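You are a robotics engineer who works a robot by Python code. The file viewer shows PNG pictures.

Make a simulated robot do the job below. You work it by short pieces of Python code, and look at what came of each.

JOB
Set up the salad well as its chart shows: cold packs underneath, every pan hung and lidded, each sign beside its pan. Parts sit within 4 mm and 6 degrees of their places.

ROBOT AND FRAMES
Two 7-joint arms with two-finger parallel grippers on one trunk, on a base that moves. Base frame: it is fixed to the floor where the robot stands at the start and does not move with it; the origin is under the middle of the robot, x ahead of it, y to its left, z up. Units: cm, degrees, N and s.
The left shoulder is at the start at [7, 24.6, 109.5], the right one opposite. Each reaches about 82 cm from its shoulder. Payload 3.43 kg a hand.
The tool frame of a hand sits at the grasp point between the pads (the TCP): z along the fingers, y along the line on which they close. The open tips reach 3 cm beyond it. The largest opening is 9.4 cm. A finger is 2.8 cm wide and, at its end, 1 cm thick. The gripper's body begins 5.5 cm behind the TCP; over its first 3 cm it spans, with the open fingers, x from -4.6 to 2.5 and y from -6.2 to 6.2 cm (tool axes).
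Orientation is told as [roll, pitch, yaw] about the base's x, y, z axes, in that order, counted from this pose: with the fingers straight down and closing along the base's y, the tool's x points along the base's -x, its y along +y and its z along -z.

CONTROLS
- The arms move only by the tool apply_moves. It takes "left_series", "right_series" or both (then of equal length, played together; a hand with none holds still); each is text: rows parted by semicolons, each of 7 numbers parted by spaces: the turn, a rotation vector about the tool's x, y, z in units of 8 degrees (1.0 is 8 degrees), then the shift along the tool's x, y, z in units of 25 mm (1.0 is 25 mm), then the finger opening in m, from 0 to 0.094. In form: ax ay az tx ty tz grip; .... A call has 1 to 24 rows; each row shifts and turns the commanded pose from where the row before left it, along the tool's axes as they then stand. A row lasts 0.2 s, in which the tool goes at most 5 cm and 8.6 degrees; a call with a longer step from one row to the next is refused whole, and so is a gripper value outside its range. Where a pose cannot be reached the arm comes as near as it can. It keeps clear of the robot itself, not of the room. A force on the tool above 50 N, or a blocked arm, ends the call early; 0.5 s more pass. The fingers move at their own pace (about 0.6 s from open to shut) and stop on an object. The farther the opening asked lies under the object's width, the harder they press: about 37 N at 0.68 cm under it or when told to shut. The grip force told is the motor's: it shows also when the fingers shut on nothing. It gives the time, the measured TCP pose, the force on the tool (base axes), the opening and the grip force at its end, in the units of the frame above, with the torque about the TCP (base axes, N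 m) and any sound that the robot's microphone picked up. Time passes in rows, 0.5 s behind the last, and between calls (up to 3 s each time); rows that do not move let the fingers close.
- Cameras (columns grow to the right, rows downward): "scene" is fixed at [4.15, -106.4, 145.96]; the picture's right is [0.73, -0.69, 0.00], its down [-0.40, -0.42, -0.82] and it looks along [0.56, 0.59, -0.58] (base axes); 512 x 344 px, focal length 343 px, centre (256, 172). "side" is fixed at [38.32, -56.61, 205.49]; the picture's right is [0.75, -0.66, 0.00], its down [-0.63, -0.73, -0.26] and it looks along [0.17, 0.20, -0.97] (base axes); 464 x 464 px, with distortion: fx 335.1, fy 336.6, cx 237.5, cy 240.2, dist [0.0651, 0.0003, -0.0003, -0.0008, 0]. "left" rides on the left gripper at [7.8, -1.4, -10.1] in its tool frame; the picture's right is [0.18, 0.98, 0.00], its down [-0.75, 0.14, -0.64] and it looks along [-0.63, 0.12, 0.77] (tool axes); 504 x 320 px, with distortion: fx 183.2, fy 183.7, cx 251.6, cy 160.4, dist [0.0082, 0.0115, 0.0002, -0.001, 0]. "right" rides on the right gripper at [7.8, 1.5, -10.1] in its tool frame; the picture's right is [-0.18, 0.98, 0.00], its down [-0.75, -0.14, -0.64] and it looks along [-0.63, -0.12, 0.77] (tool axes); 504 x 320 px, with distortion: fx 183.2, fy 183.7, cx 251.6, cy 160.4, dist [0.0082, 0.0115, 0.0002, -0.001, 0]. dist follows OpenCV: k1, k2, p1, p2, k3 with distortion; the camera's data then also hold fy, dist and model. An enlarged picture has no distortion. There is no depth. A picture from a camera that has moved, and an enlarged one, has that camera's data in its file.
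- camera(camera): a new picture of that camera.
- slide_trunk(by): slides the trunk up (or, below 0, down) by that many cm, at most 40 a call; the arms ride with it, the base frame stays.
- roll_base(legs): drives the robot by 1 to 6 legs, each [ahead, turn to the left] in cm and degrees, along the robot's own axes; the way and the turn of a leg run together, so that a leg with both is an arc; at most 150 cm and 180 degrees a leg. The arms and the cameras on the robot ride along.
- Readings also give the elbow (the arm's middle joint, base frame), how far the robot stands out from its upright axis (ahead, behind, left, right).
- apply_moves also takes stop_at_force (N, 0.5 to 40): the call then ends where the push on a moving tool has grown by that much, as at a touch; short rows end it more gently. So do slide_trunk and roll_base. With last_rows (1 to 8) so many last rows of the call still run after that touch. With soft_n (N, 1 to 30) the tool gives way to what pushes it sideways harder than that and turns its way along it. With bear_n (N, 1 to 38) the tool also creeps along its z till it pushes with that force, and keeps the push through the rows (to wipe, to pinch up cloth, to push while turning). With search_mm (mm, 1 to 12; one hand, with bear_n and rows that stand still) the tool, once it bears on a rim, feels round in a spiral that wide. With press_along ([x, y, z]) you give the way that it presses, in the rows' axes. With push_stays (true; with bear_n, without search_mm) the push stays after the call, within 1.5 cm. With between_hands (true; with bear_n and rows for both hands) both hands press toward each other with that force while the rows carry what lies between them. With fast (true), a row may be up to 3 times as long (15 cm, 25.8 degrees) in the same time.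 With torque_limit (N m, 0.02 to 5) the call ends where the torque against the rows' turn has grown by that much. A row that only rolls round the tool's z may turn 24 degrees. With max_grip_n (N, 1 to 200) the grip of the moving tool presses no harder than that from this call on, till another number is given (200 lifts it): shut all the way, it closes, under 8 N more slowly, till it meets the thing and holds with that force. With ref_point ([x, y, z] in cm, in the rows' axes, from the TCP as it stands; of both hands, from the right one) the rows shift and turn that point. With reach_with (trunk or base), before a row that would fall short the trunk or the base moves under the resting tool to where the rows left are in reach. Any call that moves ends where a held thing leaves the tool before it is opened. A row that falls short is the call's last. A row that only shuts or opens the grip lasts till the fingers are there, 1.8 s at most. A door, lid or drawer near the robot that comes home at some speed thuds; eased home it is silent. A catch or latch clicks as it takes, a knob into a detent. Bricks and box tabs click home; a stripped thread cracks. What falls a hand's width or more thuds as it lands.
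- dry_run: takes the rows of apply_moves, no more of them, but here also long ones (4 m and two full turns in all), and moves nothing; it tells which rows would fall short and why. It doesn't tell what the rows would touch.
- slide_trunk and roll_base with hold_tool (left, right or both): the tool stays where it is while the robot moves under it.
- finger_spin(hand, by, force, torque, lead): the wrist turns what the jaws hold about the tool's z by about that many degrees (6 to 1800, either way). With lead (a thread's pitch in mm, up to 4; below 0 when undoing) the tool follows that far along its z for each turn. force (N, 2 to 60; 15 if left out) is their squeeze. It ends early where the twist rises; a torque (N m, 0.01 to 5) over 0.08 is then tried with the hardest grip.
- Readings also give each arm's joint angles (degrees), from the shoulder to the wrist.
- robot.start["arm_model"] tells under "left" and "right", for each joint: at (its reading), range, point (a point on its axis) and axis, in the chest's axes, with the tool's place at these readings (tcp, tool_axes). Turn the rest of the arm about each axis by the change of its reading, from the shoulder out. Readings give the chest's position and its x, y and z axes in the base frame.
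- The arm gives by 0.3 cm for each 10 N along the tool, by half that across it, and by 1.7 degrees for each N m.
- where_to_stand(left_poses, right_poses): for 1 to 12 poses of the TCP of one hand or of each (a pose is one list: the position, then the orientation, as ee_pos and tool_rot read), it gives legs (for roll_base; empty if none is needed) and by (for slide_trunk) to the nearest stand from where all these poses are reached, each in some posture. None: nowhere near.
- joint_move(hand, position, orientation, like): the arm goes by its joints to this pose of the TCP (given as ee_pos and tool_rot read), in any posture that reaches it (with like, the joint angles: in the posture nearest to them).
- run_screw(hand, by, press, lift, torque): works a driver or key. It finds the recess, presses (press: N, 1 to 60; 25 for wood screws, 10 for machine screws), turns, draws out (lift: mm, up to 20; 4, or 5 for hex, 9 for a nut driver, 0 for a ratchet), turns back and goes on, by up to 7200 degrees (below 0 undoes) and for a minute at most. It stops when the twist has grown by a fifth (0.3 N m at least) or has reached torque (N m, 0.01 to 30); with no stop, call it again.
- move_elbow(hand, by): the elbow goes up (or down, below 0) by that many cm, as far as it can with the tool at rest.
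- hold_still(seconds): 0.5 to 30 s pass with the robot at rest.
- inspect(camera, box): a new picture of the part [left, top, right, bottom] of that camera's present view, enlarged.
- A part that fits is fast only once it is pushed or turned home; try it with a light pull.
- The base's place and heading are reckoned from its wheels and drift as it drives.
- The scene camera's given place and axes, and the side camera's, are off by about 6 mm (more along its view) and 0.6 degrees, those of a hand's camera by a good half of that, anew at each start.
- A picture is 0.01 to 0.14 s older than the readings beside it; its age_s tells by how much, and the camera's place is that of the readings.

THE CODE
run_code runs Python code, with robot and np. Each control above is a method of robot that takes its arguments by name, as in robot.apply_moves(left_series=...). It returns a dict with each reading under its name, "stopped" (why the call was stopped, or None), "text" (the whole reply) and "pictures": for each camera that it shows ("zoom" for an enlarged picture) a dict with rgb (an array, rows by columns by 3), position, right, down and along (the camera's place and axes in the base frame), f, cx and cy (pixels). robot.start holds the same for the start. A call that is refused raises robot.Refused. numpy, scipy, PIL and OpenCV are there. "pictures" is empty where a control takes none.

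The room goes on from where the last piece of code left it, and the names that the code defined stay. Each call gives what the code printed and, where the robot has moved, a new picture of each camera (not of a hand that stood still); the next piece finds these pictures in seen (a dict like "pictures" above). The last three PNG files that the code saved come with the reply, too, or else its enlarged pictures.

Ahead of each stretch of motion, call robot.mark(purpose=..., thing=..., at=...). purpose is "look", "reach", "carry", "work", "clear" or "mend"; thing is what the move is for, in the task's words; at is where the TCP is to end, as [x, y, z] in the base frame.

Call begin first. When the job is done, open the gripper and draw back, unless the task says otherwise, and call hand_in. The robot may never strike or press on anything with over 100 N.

Request:
begin()

```text
The code runs in /workdir/runs/start0.
clock: 0.0
left_ee_pos: [47.18, 49.57, 114.94]
left_tool_rot: [0.0, 0.0, 0.0]
left_force: [-0.4, -1.2, 0.5]
left_ft_torque: [0.03, 0.01, -0.01]
left_opening: 9.4
left_finger_force: 0.0
left_joint angles: [152.6, 0.8, -45.0, 74.9, 50.3, -102.2, -11.8]
left_elbow: [22.0, 27.45, 134.33]
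right_ee_pos: [39.36, -27.56, 117.71]
right_tool_rot: [0.0, -0.1, 0.1]
right_force: [-0.5, 0.2, -0.3]
right_ft_torque: [-0.01, 0.0, -0.04]
right_opening: 9.39
right_finger_force: 0.1
right_joint angles: [169.6, 52.1, 41.7, 106.2, -0.7, -126.5, 83.4]
right_elbow: [12.65, -46.39, 128.07]
trunk travel left (down, up): [-67.5, 16.5]
robot x, y, heading: [-0.27, -0.09, 0.1]
stands out: [52.3, 27.2, 55.8, 54.3]
chest position: [-0.03, -0.02, 109.45]
chest axes: [[1.0, 0.0, -0.0001], [0.0, 1.0, 0.0], [0.0001, 0.0, 1.0]]
at 0 s; pictures: scene, right, left, side
```

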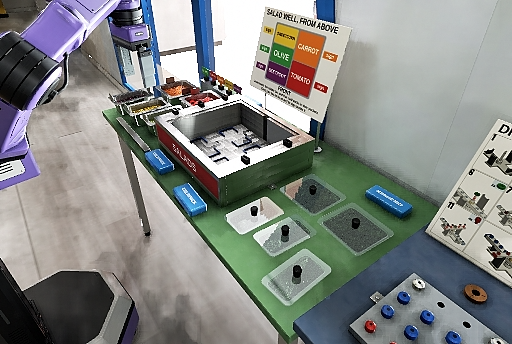

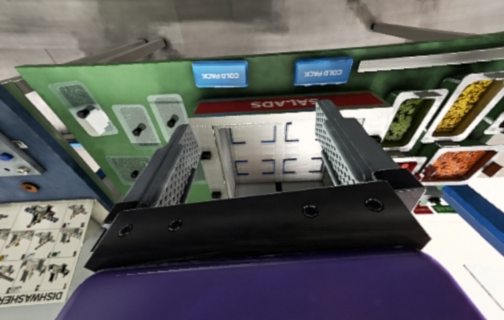

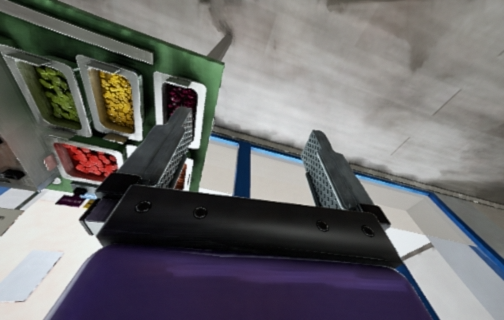

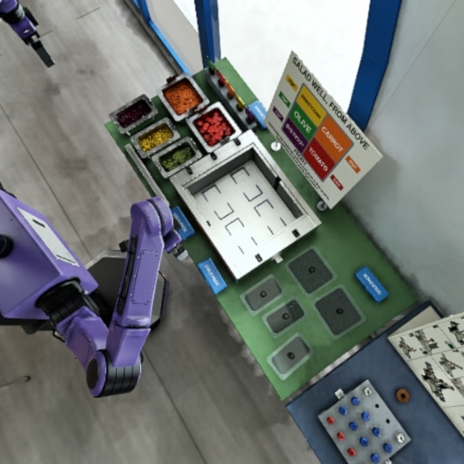

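```python
import numpy as np
from PIL import Image
print(robot.start.keys())
for k,v in robot.start['pictures'].items():
    print(k,{a:b for a,b in v.items() if a!='rgb'})
print(robot.start['arm_model'])
r=robot.inspect(camera='scene',box=[240,0,370,130]); Image.fromarray(r['pictures']['zoom']['rgb']).save('a.png'); print(r['text'], r['pictures']['zoom']['rgb'].shape)
r=robot.inspect(camera='side',box=[255,40,395,220]); Image.fromarray(r['pictures']['zoom']['rgb']).save('b.png')
r=robot.inspect(camera='side',box=[160,120,330,290]); Image.fromarray(r['pictures']['zoom']['rgb']).save('c.png')
```

```text
dict_keys(['stopped', 'text', 'clock', 'left_ee_pos', 'left_tool_rot', 'left_force', 'left_ft_torque', 'left_opening', 'left_finger_force', 'left_joint angles', 'left_elbow', 'right_ee_pos', 'right_tool_rot', 'right_force', 'right_ft_torque', 'right_opening', 'right_finger_force', 'right_joint angles', 'right_elbow', 'trunk travel left (down, up)', 'robot x, y, heading', 'stands out', 'chest position', 'chest axes', 'pictures', 'arm_model'])
scene {'position': array([   4.15, -106.4 ,  145.96]), 'right': array([ 0.7282, -0.6854,  0.    ]), 'down': array([-0.3963, -0.4211, -0.8159]), 'along': array([ 0.5592,  0.5941, -0.5782]), 'f': 342.9, 'cx': 256.0, 'cy': 172.0, 'age_s': 0.109}
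right {'position': array([ 31.42, -26.19, 127.9 ]), 'right': array([1.833e-01, 9.830e-01, 7.000e-04]), 'down': array([ 0.7541, -0.141 ,  0.6415]), 'along': array([ 0.6307, -0.1171, -0.7671]), 'f': 183.2, 'cx': 251.6, 'cy': 160.4, 'fy': 183.7, 'dist': array([ 0.0082,  0.0115,  0.0002, -0.001 ,  0.    ]), 'model': 'radial', 'age_s': 0.085}
left {'position': array([ 39.39,  48.12, 125.11]), 'right': array([-1.829e-01,  9.831e-01,  3.000e-04]), 'down': array([0.7558, 0.1404, 0.6396]), 'along': array([ 0.6287,  0.1172, -0.7687]), 'f': 183.2, 'cx': 251.6, 'cy': 160.4, 'fy': 183.7, 'dist': array([ 0.0082,  0.0115,  0.0002, -0.001 ,  0.    ]), 'model': 'radial', 'age_s': 0.106}
side {'position': array([ 38.32, -56.61, 205.49]), 'right': array([ 0.7547, -0.656 ,  0.    ]), 'down': array([-0.6336, -0.729 , -0.2591]), 'along': array([ 0.17  ,  0.1955, -0.9659]), 'f': 335.1, 'cx': 237.5, 'cy': 240.2, 'fy': 336.6, 'dist': array([ 0.0651,  0.0003, -0.0003, -0.0008,  0.    ]), 'model': 'radial', 'age_s': 0.11}
{'left': {'at': [152.62, 0.85, -44.98, 74.88, 50.28, -102.21, -11.77], 'range': [[-66.0, 170.0], [-23.0, 147.0], [-147.0, 147.0], [2.0, 144.0], [-164.0, 164.0], [-164.0, 164.0], [-172.0, 172.0]], 'point': [[6.99, 17.71, 0.01], [6.99, 24.63, 0.01], [10.98, 24.76, 7.72], [22.15, 27.15, 24.73], [30.7, 33.99, 26.55], [47.12, 49.6, 24.47], [47.12, 49.6, 18.97]], 'axis': [[0.0, -1.0, 0.0], [-0.888, 0.0, 0.4598], [-0.4597, -0.0148, -0.888], [-0.6326, 0.7072, 0.3157], [-0.7217, -0.6862, 0.0913], [0.1764, -0.8479, 0.5], [-0.0002, -0.0002, 1.0]], 'slides': [False, False, False, False, False, False, False], 'tcp': [47.12, 49.6, 5.47], 'tool_axes': [[-1.0, 0.0001, -0.0002], [0.0001, 1.0, 0.0002], [0.0002, 0.0002, -1.0]]}, 'right': {'at': [169.6, 52.07, 41.71, 106.21, -0.72, -126.53, 83.43],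 'range': [[-66.0, 170.0], [-23.0, 147.0], [-147.0, 147.0], [2.0, 144.0], [-164.0, 164.0], [-164.0, 164.0], [-172.0, 172.0]], 'point': [[6.99, -17.71, 0.01], [6.99, -24.63, 0.01], [7.95, -31.48, 5.26], [12.66, -46.25, 18.65], [21.85, -41.6, 22.8], [39.25, -27.66, 27.29], [39.25, -27.66, 21.79]], 'axis': [[0.0, -1.0, 0.0], [0.9836, 0.0, -0.1804], [0.1109, -0.7888, 0.6046], [-0.5483, 0.4588, 0.6992], [0.765, 0.6129, 0.1976], [0.861, -0.0977, -0.4991], [0.0013, 0.0008, -1.0]], 'slides': [False, False, False, False, False, False, False], 'tcp': [39.27, -27.64, 8.29], 'tool_axes': [[-1.0, -0.0012, -0.0013], [-0.0012, 1.0, 0.0008], [0.0013, 0.0008, -1.0]]}}
2.65 times; it has an f, cx and cy of its own (344, 512, 3)
at 0 s; pictures: a.png, b.png, c.png
```

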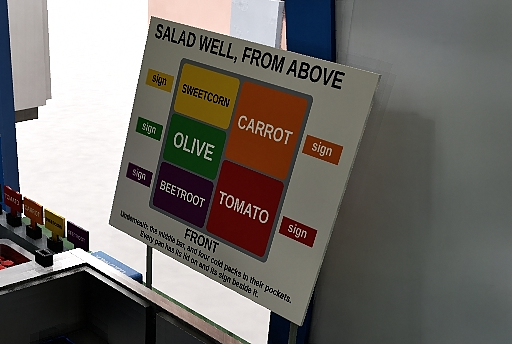

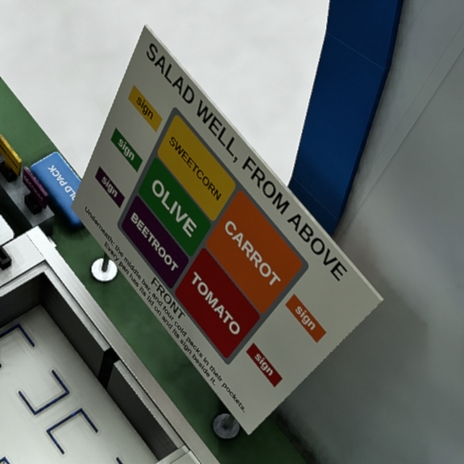

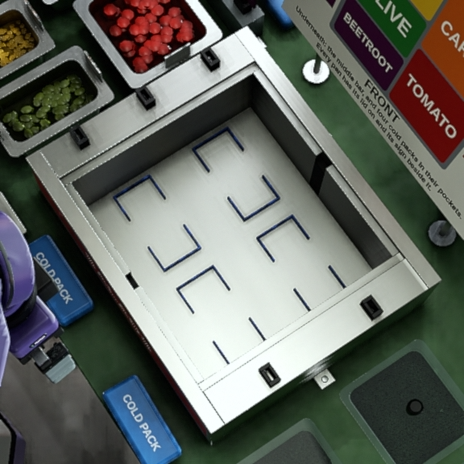

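```python
def zoom(cam,box,name=None):
    r=robot.inspect(camera=cam,box=box); p=r['pictures']['zoom']
    if name: Image.fromarray(p['rgb']).save(name)
    return p
z1=zoom('scene',[262,75,332,125],'a.png')
z2=zoom('side',[100,55,280,235],'b.png')
z3=zoom('scene',[100,55,250,175],'c.png')
```

```text
at 0 s; pictures: a.png, b.png, c.png
```

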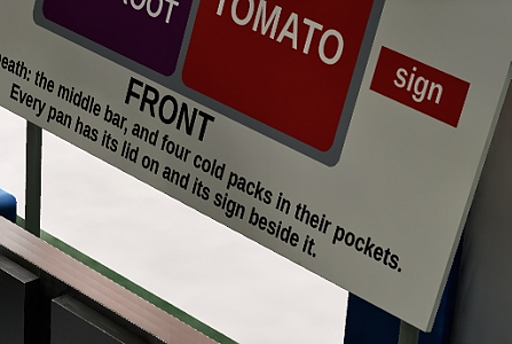

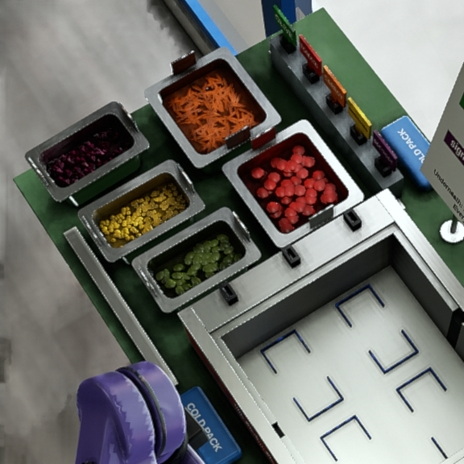

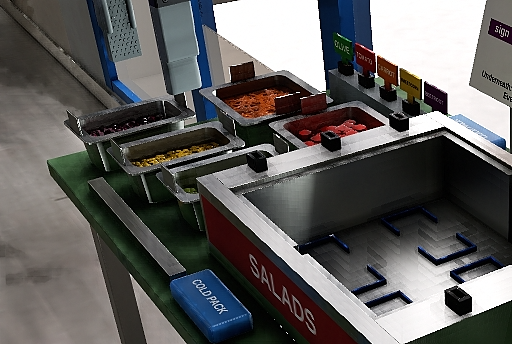

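```python
z1=zoom('scene',[105,75,190,132],'a.png')
z2=zoom('scene',[155,60,245,120],'b.png')
z3=zoom('side',[105,70,205,170],'c.png')
```

```text
at 0 s; pictures: a.png, b.png, c.png
```

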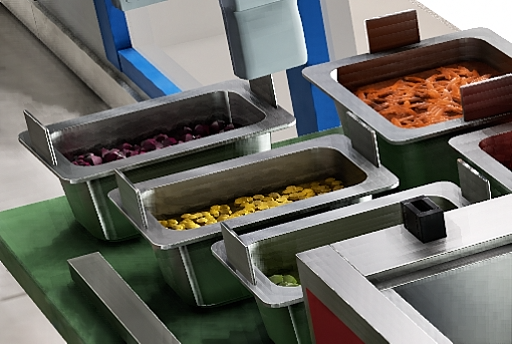

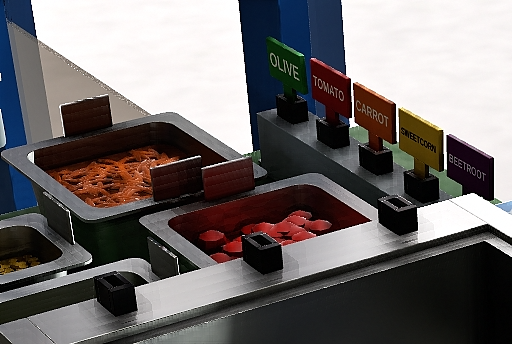

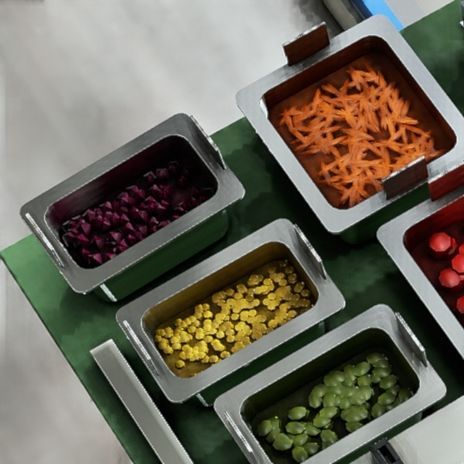

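```python
z1=zoom('scene',[215,160,425,310],'a.png')
z2=zoom('scene',[150,90,325,210],'b.png')
z3=zoom('side',[230,235,395,400],'c.png')
```

```text
at 0 s; pictures: a.png, b.png, c.png
```

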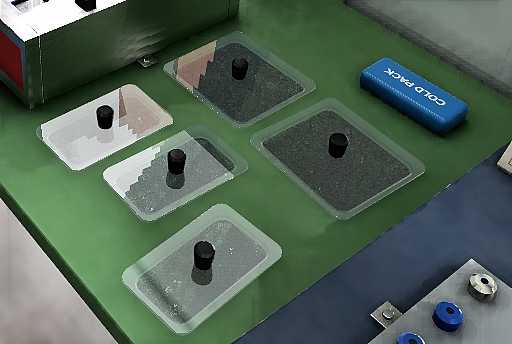

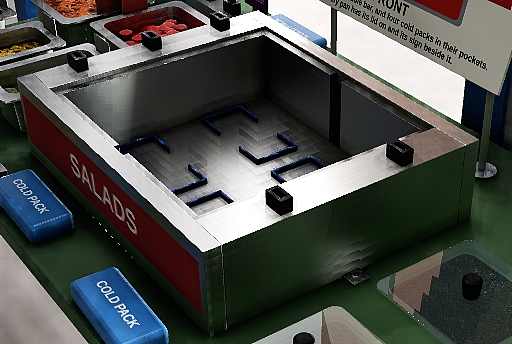

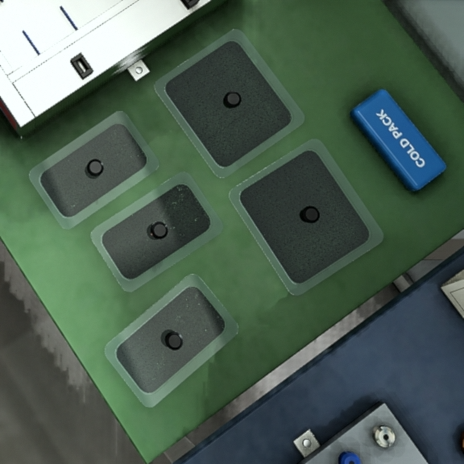

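```python
z1=zoom('left',[0,20,230,200],'a.png')
z2=zoom('right',[170,40,400,200],'b.png')
z3=zoom('right',[345,45,504,215],'c.png')
```

```text
at 0 s; pictures: a.png, b.png, c.png
```

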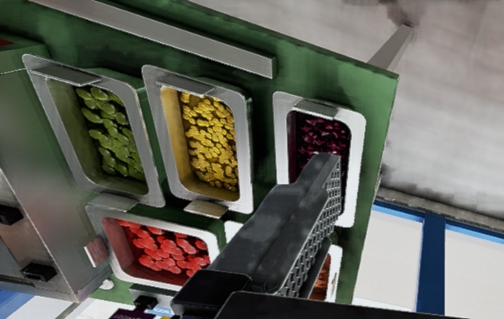

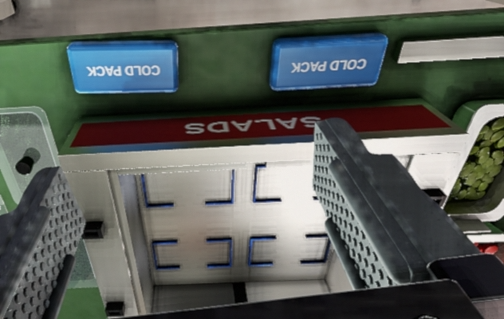

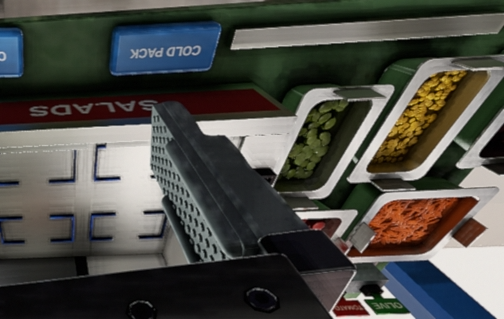

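```python
import cv2, pickle
from scipy.spatial.transform import Rotation as Rot
from scipy.optimize import least_squares
from PIL import ImageDraw
np.set_printoptions(precision=2,suppress=True,linewidth=160)
def Kof(p): return np.array([[p['f'],0,p['cx']],[0,p.get('fy',p['f']),p['cy']],[0,0,1.]])
def Rof(p):
    R=np.array([p['right'],p['down'],p['along']],float)
    u,s,vt=np.linalg.svd(R); return u@vt
def ray(p,uv):
    uv=np.array(uv,float).reshape(-1,1,2)
    d=p.get('dist',None)
    n=cv2.undistortPoints(uv,Kof(p),None if d is None else np.array(d,float)).reshape(-1,2)
    v=np.c_[n,np.ones(len(n))]@Rof(p)
    return v/np.linalg.norm(v,axis=1)[:,None]
def proj(p,X):
    X=np.array(X,float).reshape(-1,3)
    c=(X-p['position'])@Rof(p).T
    d=p.get('dist',None)
    uv,_=cv2.projectPoints(c,np.zeros(3),np.zeros(3),Kof(p),None if d is None else np.array(d,float))
    return uv.reshape(-1,2)
def onz(p,uv,z):
    v=ray(p,uv); o=np.array(p['position'],float)
    return (o+v*((z-o[2])/v[:,2])[:,None]).squeeze()
def tri(*obs):
    A=np.zeros((3,3));b=np.zeros(3);L=[]
    for p,uv in obs:
        v=ray(p,uv)[0];M=np.eye(3)-np.outer(v,v);A+=M;b+=M@p['position'];L.append((M,p['position']))
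    X=np.linalg.solve(A,b)
    return X,[round(float(np.linalg.norm(M@(X-o))),2) for M,o in L]
def show(p,name,scale=2,grid=0,pts=None,lines=None,box=None,gamma=1):
    im=p['rgb']
    if gamma!=1: im=(255*(im/255.)**gamma).astype(np.uint8)
    im=Image.fromarray(im)
    x0=y0=0
    if box is not None: im=im.crop(box); x0,y0=box[:2]
    W,H=im.size
    im=im.resize((int(W*scale),int(H*scale)),Image.BICUBIC); d=ImageDraw.Draw(im)
    T=lambda u:((u[0]-x0+.5)*scale,(u[1]-y0+.5)*scale)
    if grid:
        for x in range(int(np.ceil(x0/grid)*grid),x0+W,grid):
            d.line([T((x,y0)),T((x,y0+4))],fill=(255,255,0)); d.text((T((x,0))[0]+2,8),str(x),fill=(255,255,0))
        for y in range(int(np.ceil(y0/grid)*grid),y0+H,grid):
            d.line([T((x0,y)),T((x0+4,y))],fill=(255,255,0)); d.text((10,T((0,y))[1]),str(y),fill=(255,255,0))
    if pts is not None:
        for u in proj(p,pts):
            a=T(u); d.ellipse([a[0]-2,a[1]-2,a[0]+2,a[1]+2],outline=(255,0,255))
    if lines is not None:
        for L in lines:
            L=np.array(L,float); LL=np.concatenate([np.linspace(L[i],L[i+1],8) for i in range(len(L)-1)])
            d.line([T(u) for u in proj(p,LL)],fill=(255,0,255),width=1)
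    im.save(name)
S0=robot.start['pictures']
print({a:b for a,b in z1.items() if a!='rgb'})
zs=zoom('side',[160,120,330,290]); zc=zoom('scene',[150,90,325,210]); zr=zoom('right',[170,40,400,200])
print({a:b for a,b in zs.items() if a!='rgb'})
show(zs,'a.png',2,50);show(zc,'b.png',2,50);show(zr,'c.png',2,50)
```

```text
{'position': array([ 39.39,  48.12, 125.11]), 'right': array([-0.18,  0.98,  0.  ]), 'down': array([0.76, 0.14, 0.64]), 'along': array([ 0.63,  0.12, -0.77]), 'f': 327.8, 'cx': 446.9, 'cy': 248.3, 'age_s': 0.106}
{'position': array([ 38.32, -56.61, 205.49]), 'right': array([ 0.75, -0.66,  0.  ]), 'down': array([-0.63, -0.73, -0.26]), 'along': array([ 0.17,  0.2 , -0.97]), 'f': 919.2, 'cx': 211.4, 'cy': 326.7, 'age_s': 0.11}
at 0 s; pictures: a.png, b.png, c.png
```

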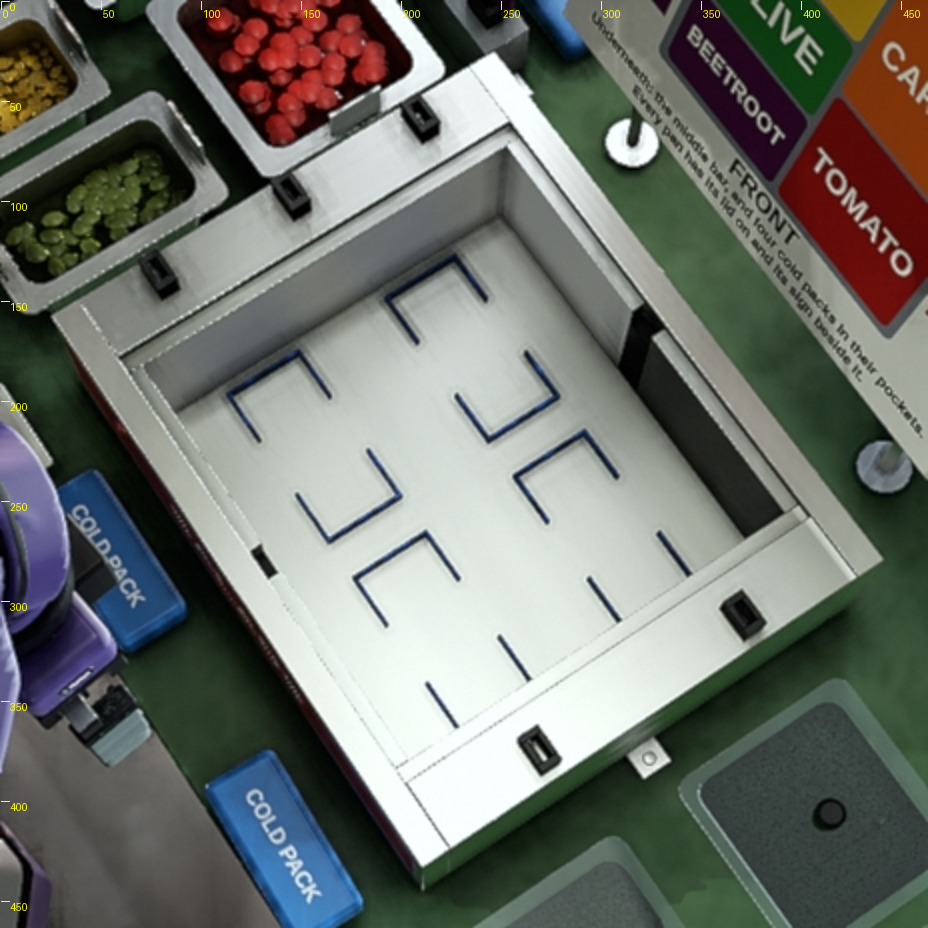

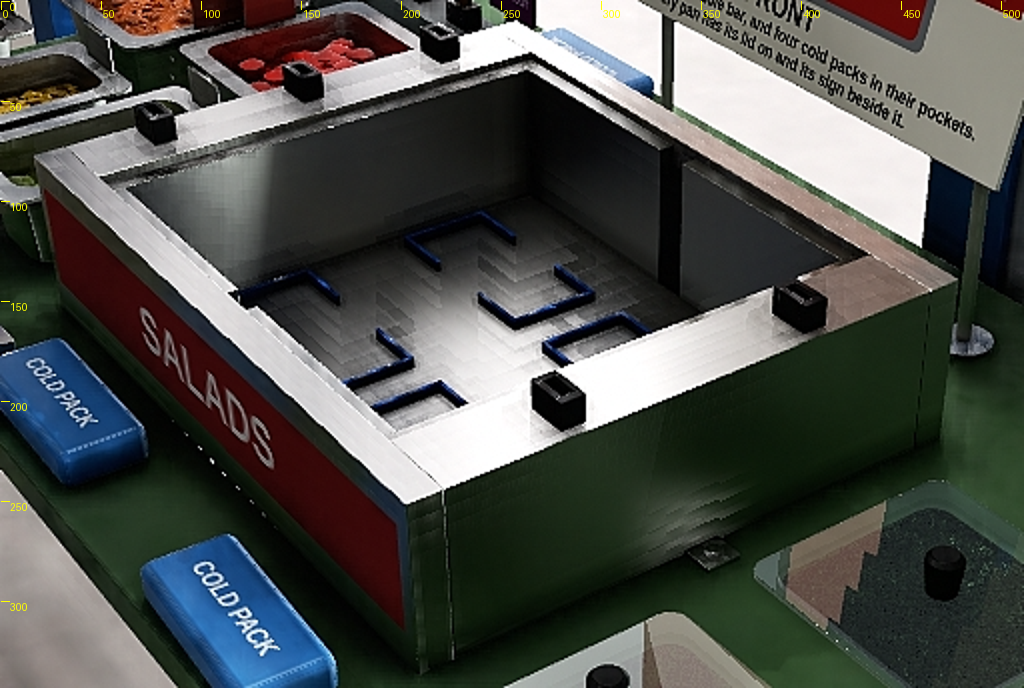

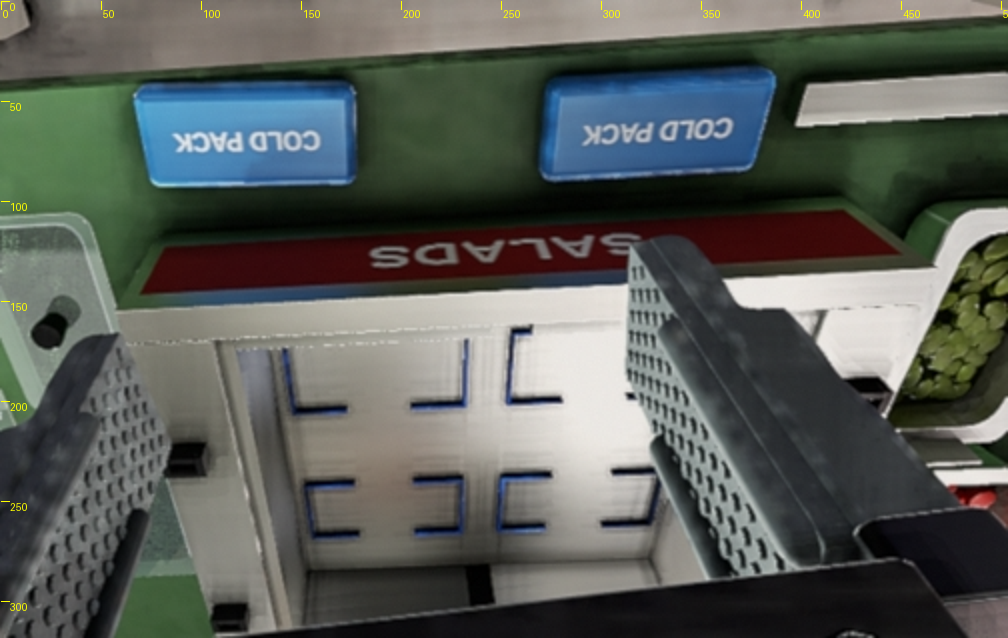

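```python
def D(x,y,s=2,o=(0,0)): return (x/s-.5+o[0],y/s-.5+o[1])
P={
'FL':[(zs,D(54,316)),(zc,D(34,157)),(zr,D(937,267))],
'FR':[(zs,D(421,867)),(zc,D(412,505)),(zr,D(117,311))],
'BR':[(zs,D(882,560)),(zc,D(958,281))],
'BL':[(zs,D(496,53)),(zc,D(513,22))],
'FRbot':[(zs,D(423,890)),(zc,D(421,673))],
'sockR1':[(zs,D(539,745)),(zc,D(558,383)),(zr,D(184,462))],
'sockR2':[(zs,D(744,610)),(zc,D(800,293)),(zr,D(229,620))],
'sockL1':[(zs,D(157,270)),(zc,D(154,110))],
'sockL2':[(zs,D(290,191)),(zc,D(302,70))],
'sockL3':[(zs,D(421,115)),(zc,D(439,32))],
'pBL_a':[(zs,D(387,299)),(zc,D(405,235))],
'pBL_b':[(zs,D(457,257)),(zc,D(484,213))],
'pBL_c':[(zs,D(557,397)),(zc,D(593,290)),(zr,D(499,528))],
'pBL_d':[(zs,D(490,439)),(zc,D(516,320)),(zr,D(501,477))],
'pFL_c':[(zs,D(400,495)),(zc,D(412,358)),(zr,D(508,401))],
'pBR_a':[(zs,D(516,477)),(zc,D(544,343)),(zr,D(462,479))],
'pBR_b':[(zs,D(585,432)),(zc,D(623,314)),(zr,D(461,530))],
'pFR_b':[(zs,D(427,534)),(zc,D(443,382)),(zr,D(464,404))],
'floorBL':[(zs,D(500,216)),(zc,D(529,194)),(zr,D(652,558))],
'ledgeBL':[(zs,D(508,148)),(zc,D(528,71))],
'ledgeFL':[(zs,D(143,367)),(zc,D(127,187))],
'deckFL':[(zs,D(120,357)),(zc,D(100,177))],
'deckBL':[(zs,D(511,124)),(zc,D(530,52))],
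'deckBR':[(zs,D(811,517)),(zc,D(870,255))],
'notchB_L':[(zs,D(638,306)),(zc,D(664,150))],
'notchB_R':[(zs,D(655,334)),(zc,D(684,162))],
'bolt':[(zs,D(649,758)),(zc,D(713,550))],
'knobC':[(zs,D(832,814)),(zc,D(945,557))],
'post':[(zs,D(885,467)),(zc,D(968,340))],
}
for k,v in P.items(): print(k,*tri(*v), tri(*v[:2])[0] if len(v)>2 else '')
```

```text
FL [54.76  1.68 89.49] [0.58, 0.51, 0.92] [55.07  1.59 89.99]
FR [ 48.88 -43.89  89.67] [0.64, 0.39, 0.96] [ 49.48 -43.56  89.5 ]
BR [ 85.8  -48.13  89.62] [0.05, 0.05] 
BL [91.32 -3.01 90.18] [0.3, 0.3] 
FRbot [ 49.44 -43.55  78.77] [0.12, 0.12] 
sockR1 [ 59.22 -43.11  91.43] [0.82, 0.53, 1.27] [ 59.9  -42.76  91.57]
sockR2 [ 75.32 -45.2   91.08] [0.81, 0.58, 1.3] [ 75.94 -44.8   91.35]
sockL1 [62.24 -1.34 91.94] [0.13, 0.13] 
sockL2 [72.87 -2.68 91.9 ] [0.13, 0.13] 
sockL3 [83.43 -4.19 92.02] [0.15, 0.15] 
pBL_a [75.92 -8.89 80.79] [0.21, 0.21] 
pBL_b [82.27 -9.65 80.48] [0.12, 0.12] 
pBL_c [ 80.12 -23.    79.86] [0.54, 0.72, 1.19] [ 80.39 -22.97  80.57]
pBL_d [ 74.1  -22.3   79.82] [0.68, 0.62, 1.21] [ 74.53 -22.09  80.29]
pFL_c [ 66.3  -21.26  79.86] [0.68, 0.57, 1.17] [ 66.77 -21.06  80.24]
pBR_a [ 73.57 -25.69  79.87] [0.65, 0.57, 1.12] [ 73.97 -25.51  80.32]
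pBR_b [ 79.79 -26.39  79.72] [0.62, 0.62, 1.15] [ 80.15 -26.22  80.24]
pFR_b [ 65.87 -24.77  79.92] [0.62, 0.57, 1.13] [ 66.32 -24.62  80.31]
floorBL [87.02 -8.92 79.3 ] [0.45, 0.63, 0.95] [87.07 -9.04 80.05]
ledgeBL [87.34 -9.02 89.5 ] [0.17, 0.17] 
ledgeFL [57.47 -5.21 89.56] [0.14, 0.14] 
deckFL [56.6  -3.78 90.03] [0.22, 0.22] 
deckBL [88.4  -8.06 90.3 ] [0.19, 0.19] 
deckBR [ 84.24 -42.87  89.79] [0.1, 0.1] 
notchB_L [ 86.14 -23.84  89.14] [0.2, 0.2] 
notchB_R [ 85.54 -26.23  89.34] [0.16, 0.16] 
bolt [ 67.42 -46.99  79.22] [0.13, 0.13] 
knobC [ 73.57 -58.18  81.79] [0.16, 0.16] 
post [ 95.39 -42.47  79.09] [0.04, 0.04]
at 0 s; pictures: none, as the robot has not moved
```

```python
show(S0['side'],'a.png',2.2,50,gamma=0.75);show(S0['scene'],'b.png',2.2,50,gamma=0.7)
# top-down rectified map at table height
def ortho(p,z,x0,x1,y0,y1,s=8,name=None,gamma=0.8,step=10):
    xs=np.arange(x1,x0,-1/s); ys=np.arange(y1,y0,-1/s)
    X,Y=np.meshgrid(xs,ys,indexing='ij')
    uv=proj(p,np.c_[X.ravel(),Y.ravel(),np.full(X.size,z)]).astype(np.float32).reshape(X.shape+(2,))
    im=cv2.remap(p['rgb'],uv[...,0],uv[...,1],cv2.INTER_CUBIC)
    im=(255*(im/255.)**gamma).astype(np.uint8)
    if name:
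        I=Image.fromarray(im); d=ImageDraw.Draw(I)
        for x in np.arange(np.ceil(x0/step)*step,x1,step):
            for y in np.arange(np.ceil(y0/step)*step,y1,step):
                a,b=(y1-y)*s,(x1-x)*s; d.line([a-2,b,a+2,b],fill=(255,0,255)); d.line([a,b-2,a,b+2],fill=(255,0,255))
            d.text((2,(x1-x)*s-5),'%g'%x,fill=(255,255,0))
        for y in np.arange(np.ceil(y0/step)*step,y1,step): d.text(((y1-y)*s-8,2),'%g'%y,fill=(255,255,0))
        I.save(name)
    return im
_=ortho(S0['side'],79,30,120,-100,55,7,'c.png')
```

```text
at 0 s; pictures: a.png, b.png, c.png
```

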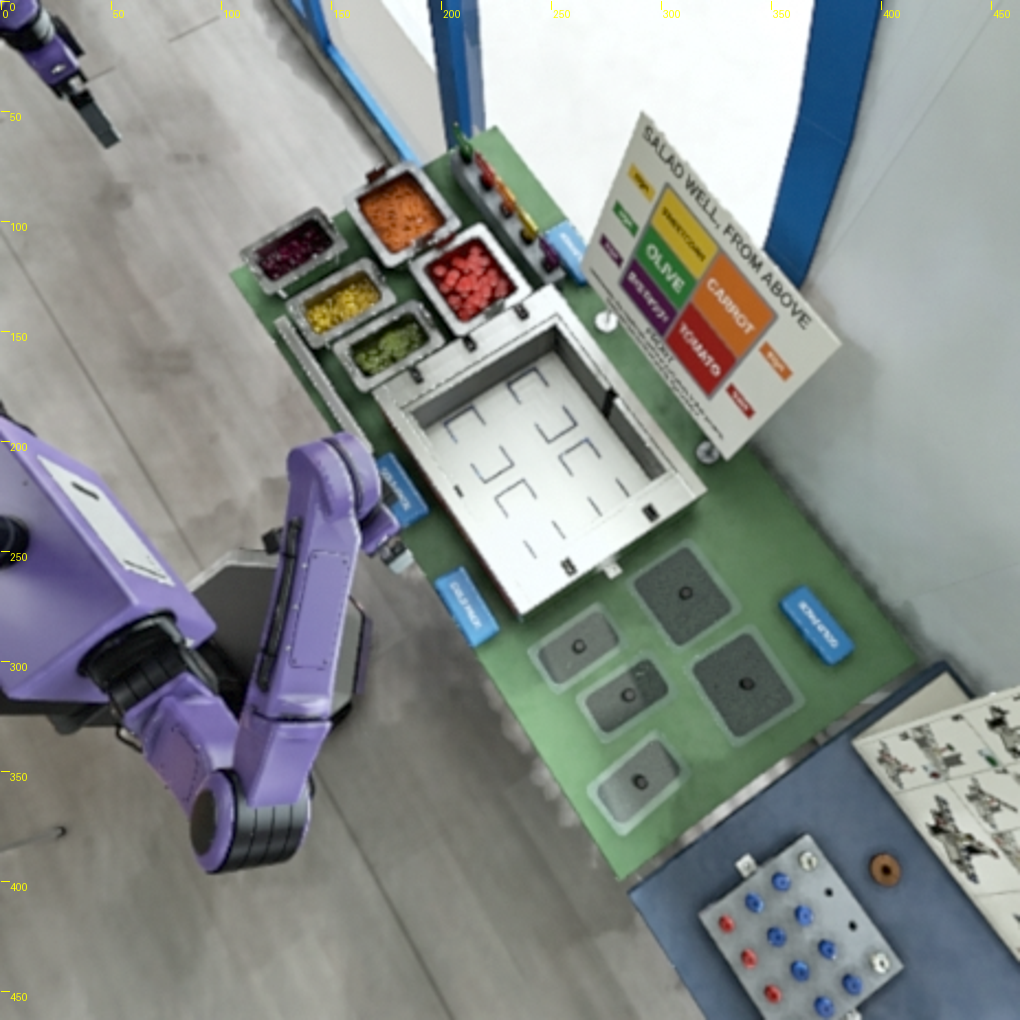

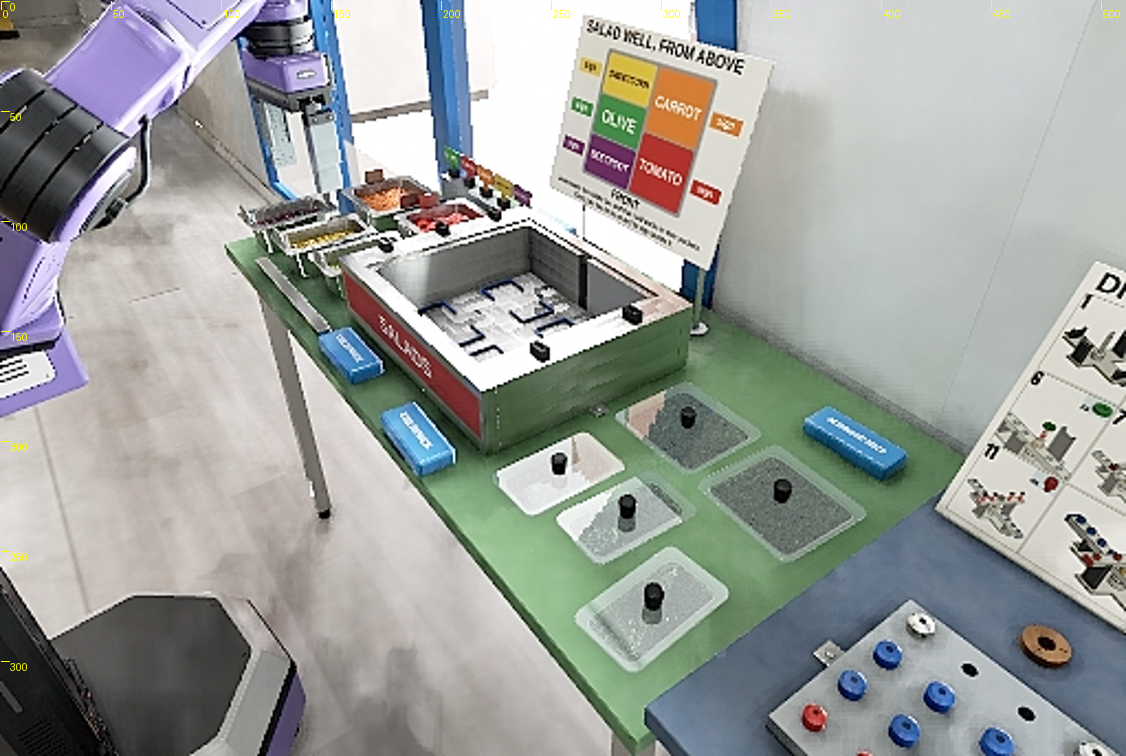

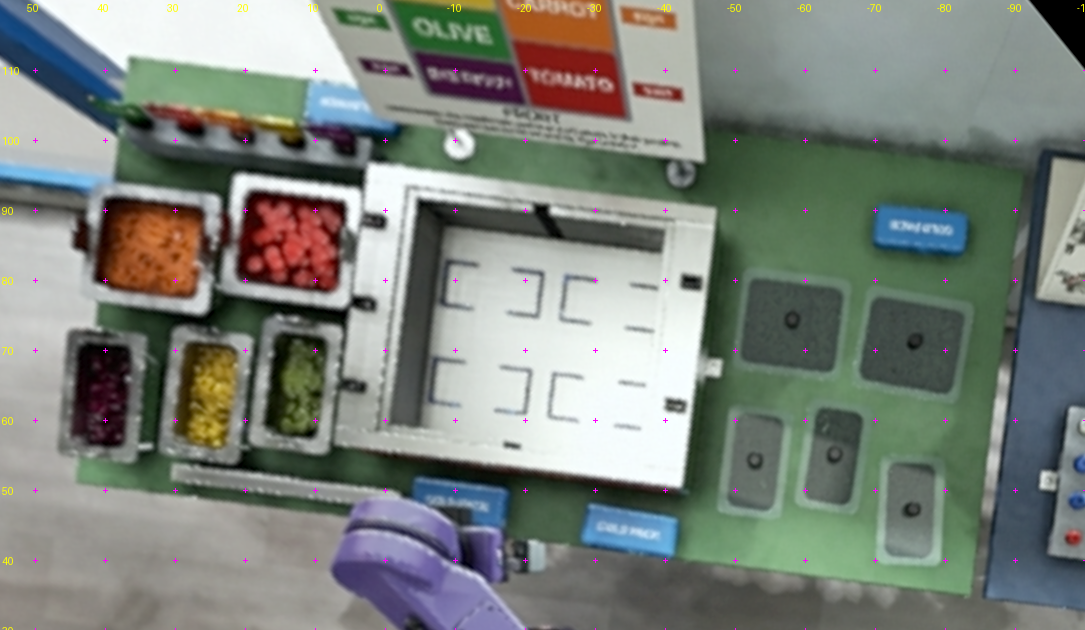

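```python
import time
def hires(cam,box,s=5,base=None):
    """mosaic of enlargements into one pinhole picture, s times the native scale"""
    W,H={'scene':(512,344),'side':(464,464),'left':(504,320),'right':(504,320)}[cam]
    tw,th=W/s,H/s
    nx=max(1,int(np.ceil((box[2]-box[0]-tw)/(tw*.85)))+1); ny=max(1,int(np.ceil((box[3]-box[1]-th)/(th*.85)))+1)
    xs=np.linspace(box[0],box[2]-tw,nx) if nx>1 else [(box[0]+box[2]-tw)/2]
    ys=np.linspace(box[1],box[3]-th,ny) if ny>1 else [(box[1]+box[3]-th)/2]
    T=[]
    for y in ys:
        for x in xs:
            x=min(max(x,0),W-tw); y=min(max(y,0),H-th)
            T.append(zoom(cam,[int(round(x)),int(round(y)),int(round(x+tw)),int(round(y+th))]))
    f=float(np.mean([t['f'] for t in T]))
    u0=min(-t['cx']/t['f'] for t in T);u1=max((t['rgb'].shape[1]-1-t['cx'])/t['f'] for t in T)
    v0=min(-t['cy']/t['f'] for t in T);v1=max((t['rgb'].shape[0]-1-t['cy'])/t['f'] for t in T)
    cx,cy=-u0*f,-v0*f; Wm,Hm=int((u1-u0)*f)+1,int((v1-v0)*f)+1
    acc=np.zeros((Hm,Wm,3),np.float32);w=np.zeros((Hm,Wm),np.float32)
    for t in T:
        k=f/t['f'];M=np.array([[k,0,cx-k*t['cx']],[0,k,cy-k*t['cy']]])
        h_,w_=t['rgb'].shape[:2]
        wt=np.minimum.outer(np.minimum(np.arange(h_),np.arange(h_)[::-1]),np.minimum(np.arange(w_),np.arange(w_)[::-1])).astype(np.float32)
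        wt=np.clip(wt,0,30)+1e-3
        a=cv2.warpAffine(t['rgb'].astype(np.float32),M,(Wm,Hm),flags=cv2.INTER_CUBIC,borderMode=cv2.BORDER_REPLICATE); b=cv2.warpAffine(wt,M,(Wm,Hm))
        acc+=a*b[...,None];w+=b
    out=dict(T[0]); out.update(rgb=np.clip(acc/np.maximum(w,1e-6)[...,None],0,255).astype(np.uint8),f=f,cx=cx,cy=cy,cam=cam)
    return out
t=time.time()
HS=hires('side',[95,45,430,410],5); print(time.time()-t,HS['rgb'].shape)
HC=hires('scene',[90,0,440,344],5); print(time.time()-t,HC['rgb'].shape)
show(HS,'a.png',1,100,box=(0,0,1000,950)); show(HC,'b.png',1.2,100,box=(30,250,930,950))
```

```text
30.041931867599487 (1814, 1672, 3)
52.08963060379028 (1714, 1748, 3)
at 0 s; pictures: a.png, b.png
```

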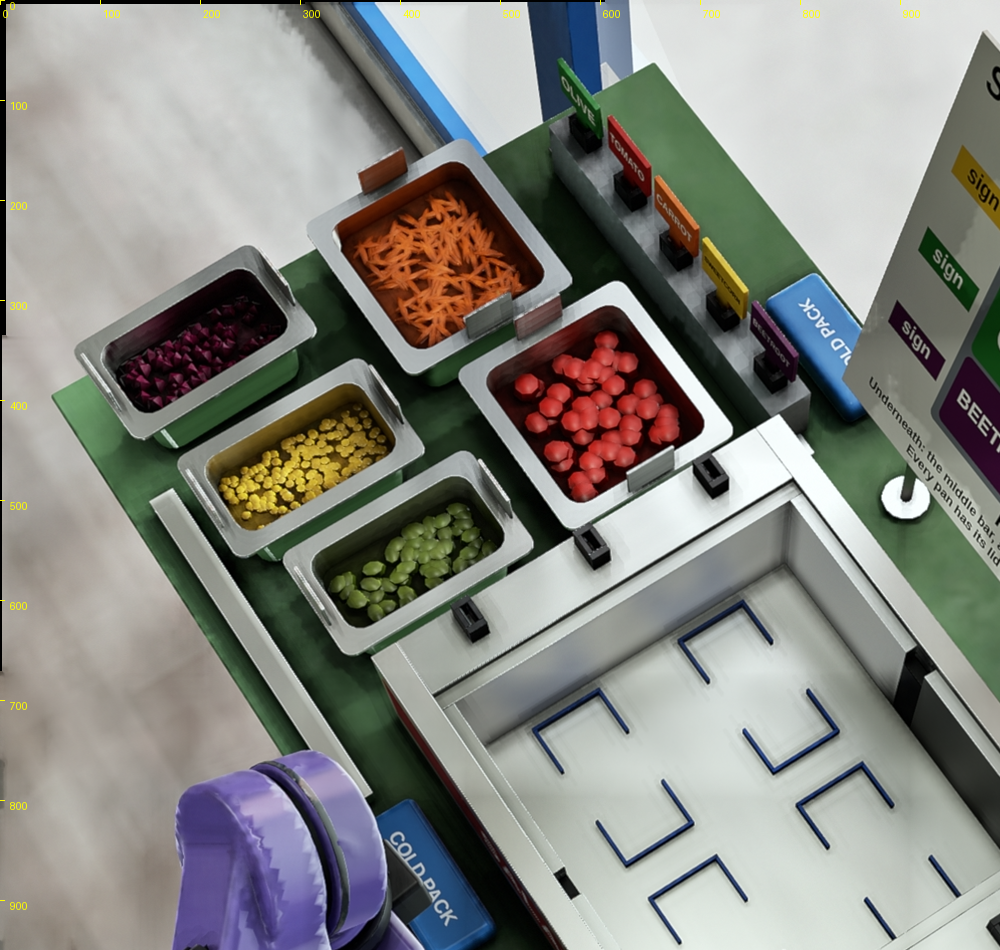

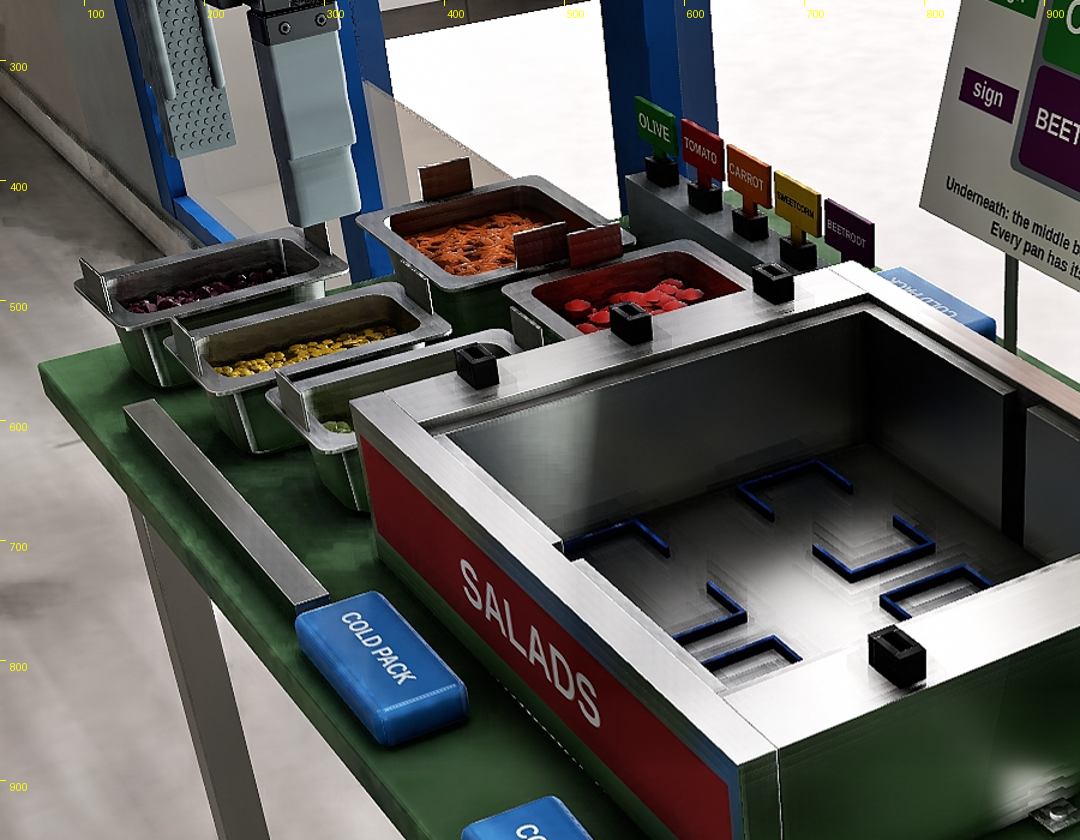

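```python
show(HS,'a.png',2.5,50,box=(520,40,920,480),gamma=.8); show(HC,'b.png',2.8,50,box=(520,300,900,570),gamma=.8)
show(HS,'c.png',0.6,100)
```

```text
at 0 s; pictures: a.png, b.png, c.png
```

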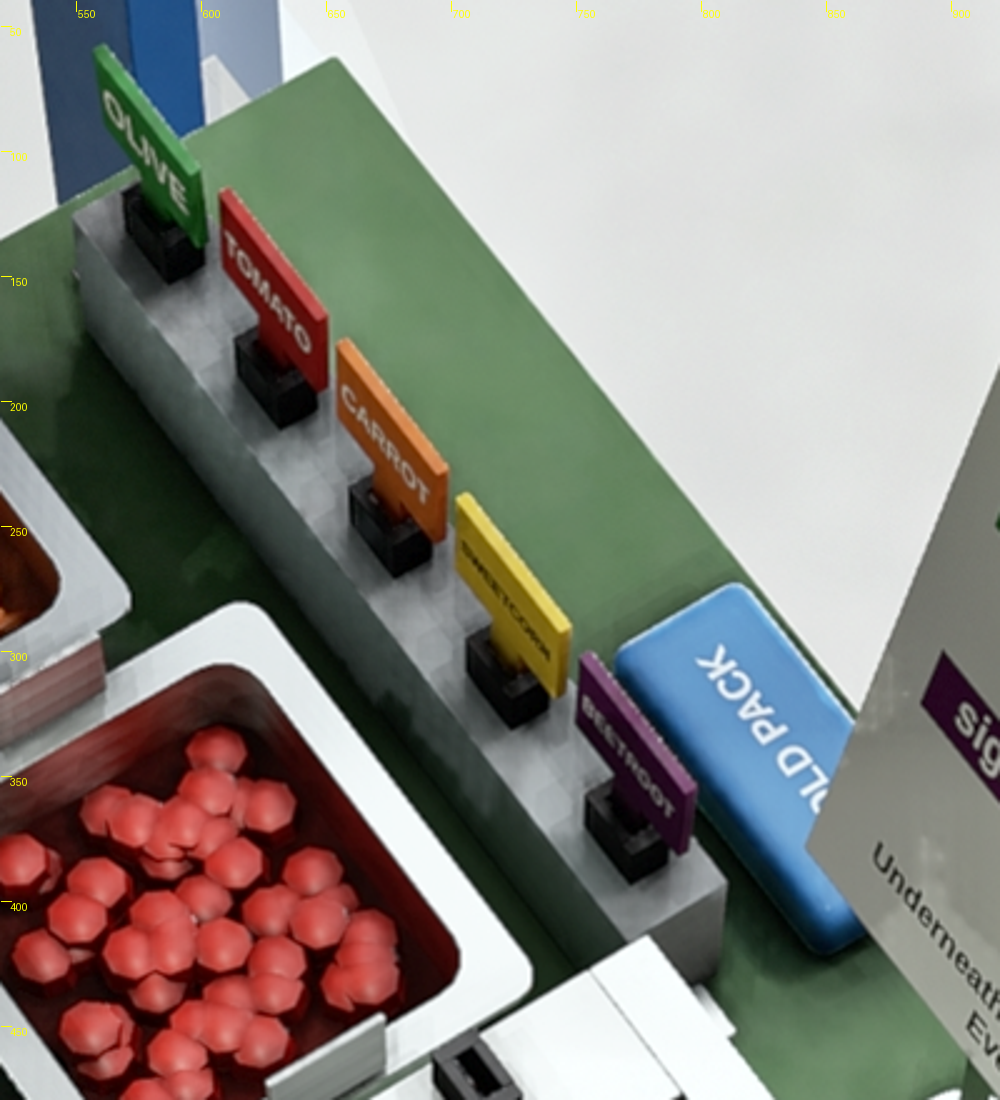

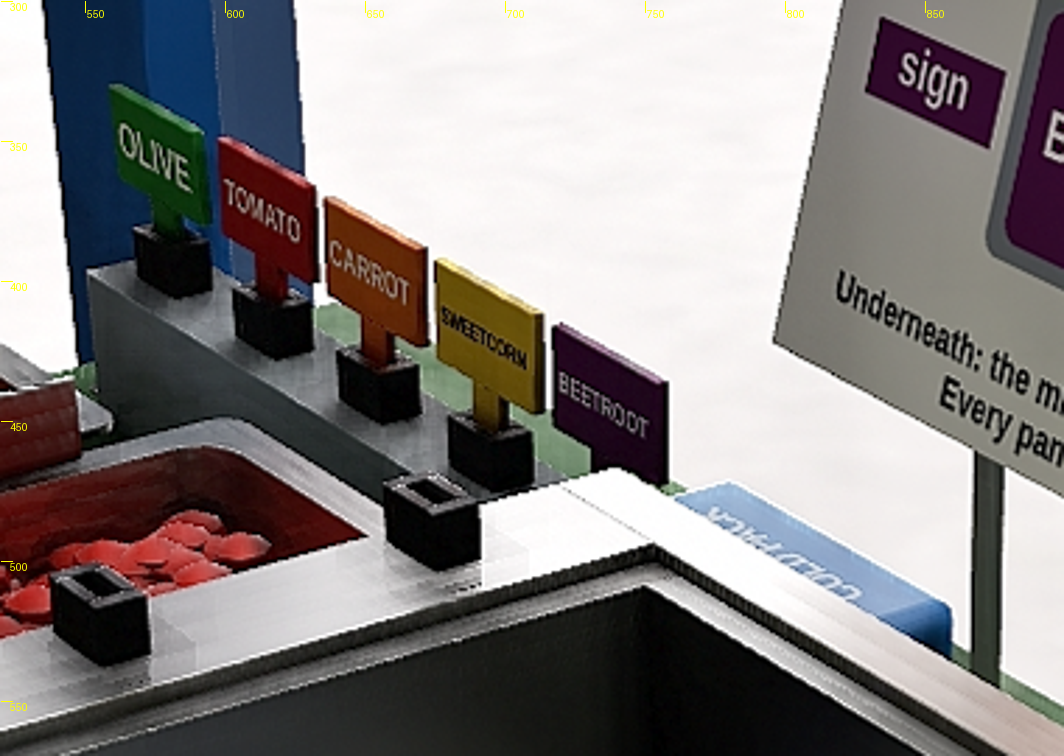

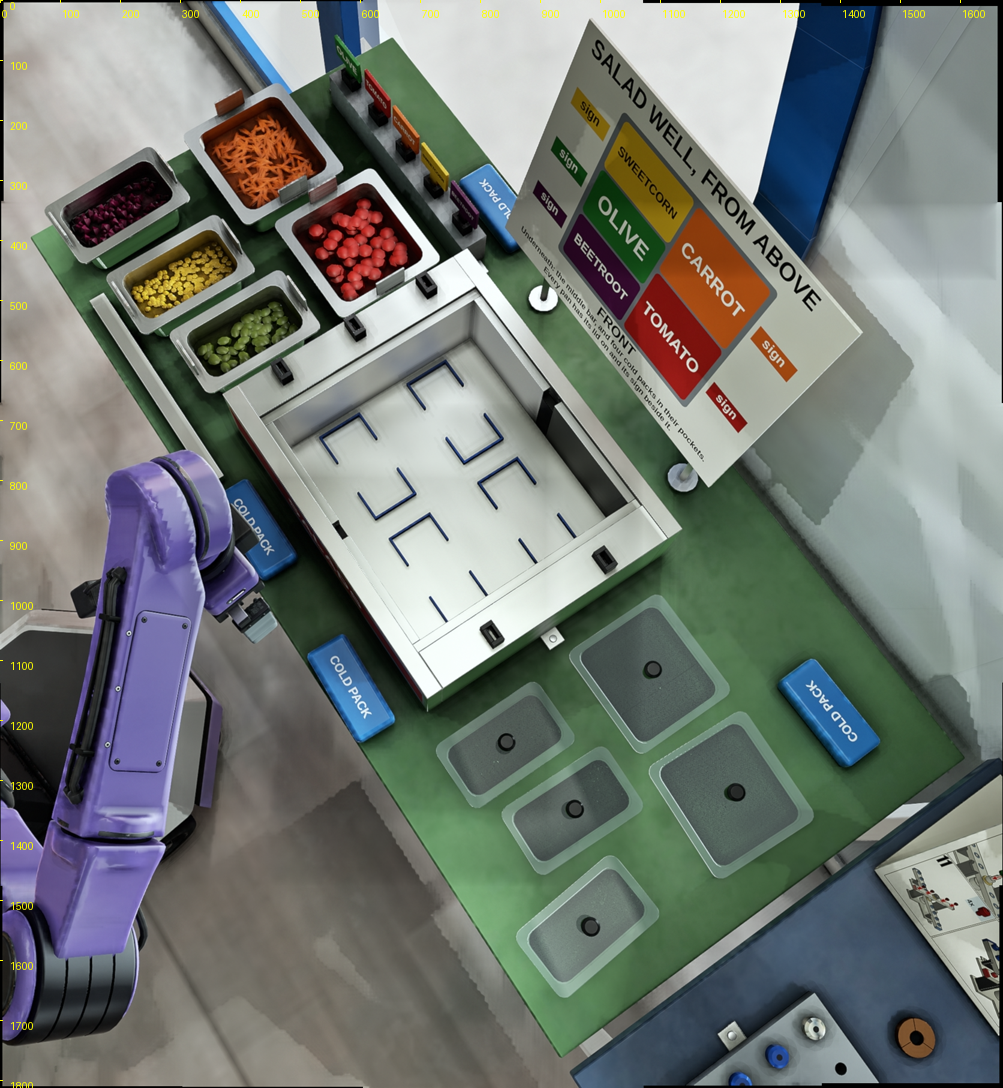

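```python
show(HS,'a.png',1.5,50,box=(350,390,1170,1210),gamma=1.3); show(HC,'b.png',1.5,50,box=(300,440,1170,1080),gamma=.9)
show(HC,'c.png',0.6,100)
```

```text
at 0 s; pictures: a.png, b.png, c.png
```

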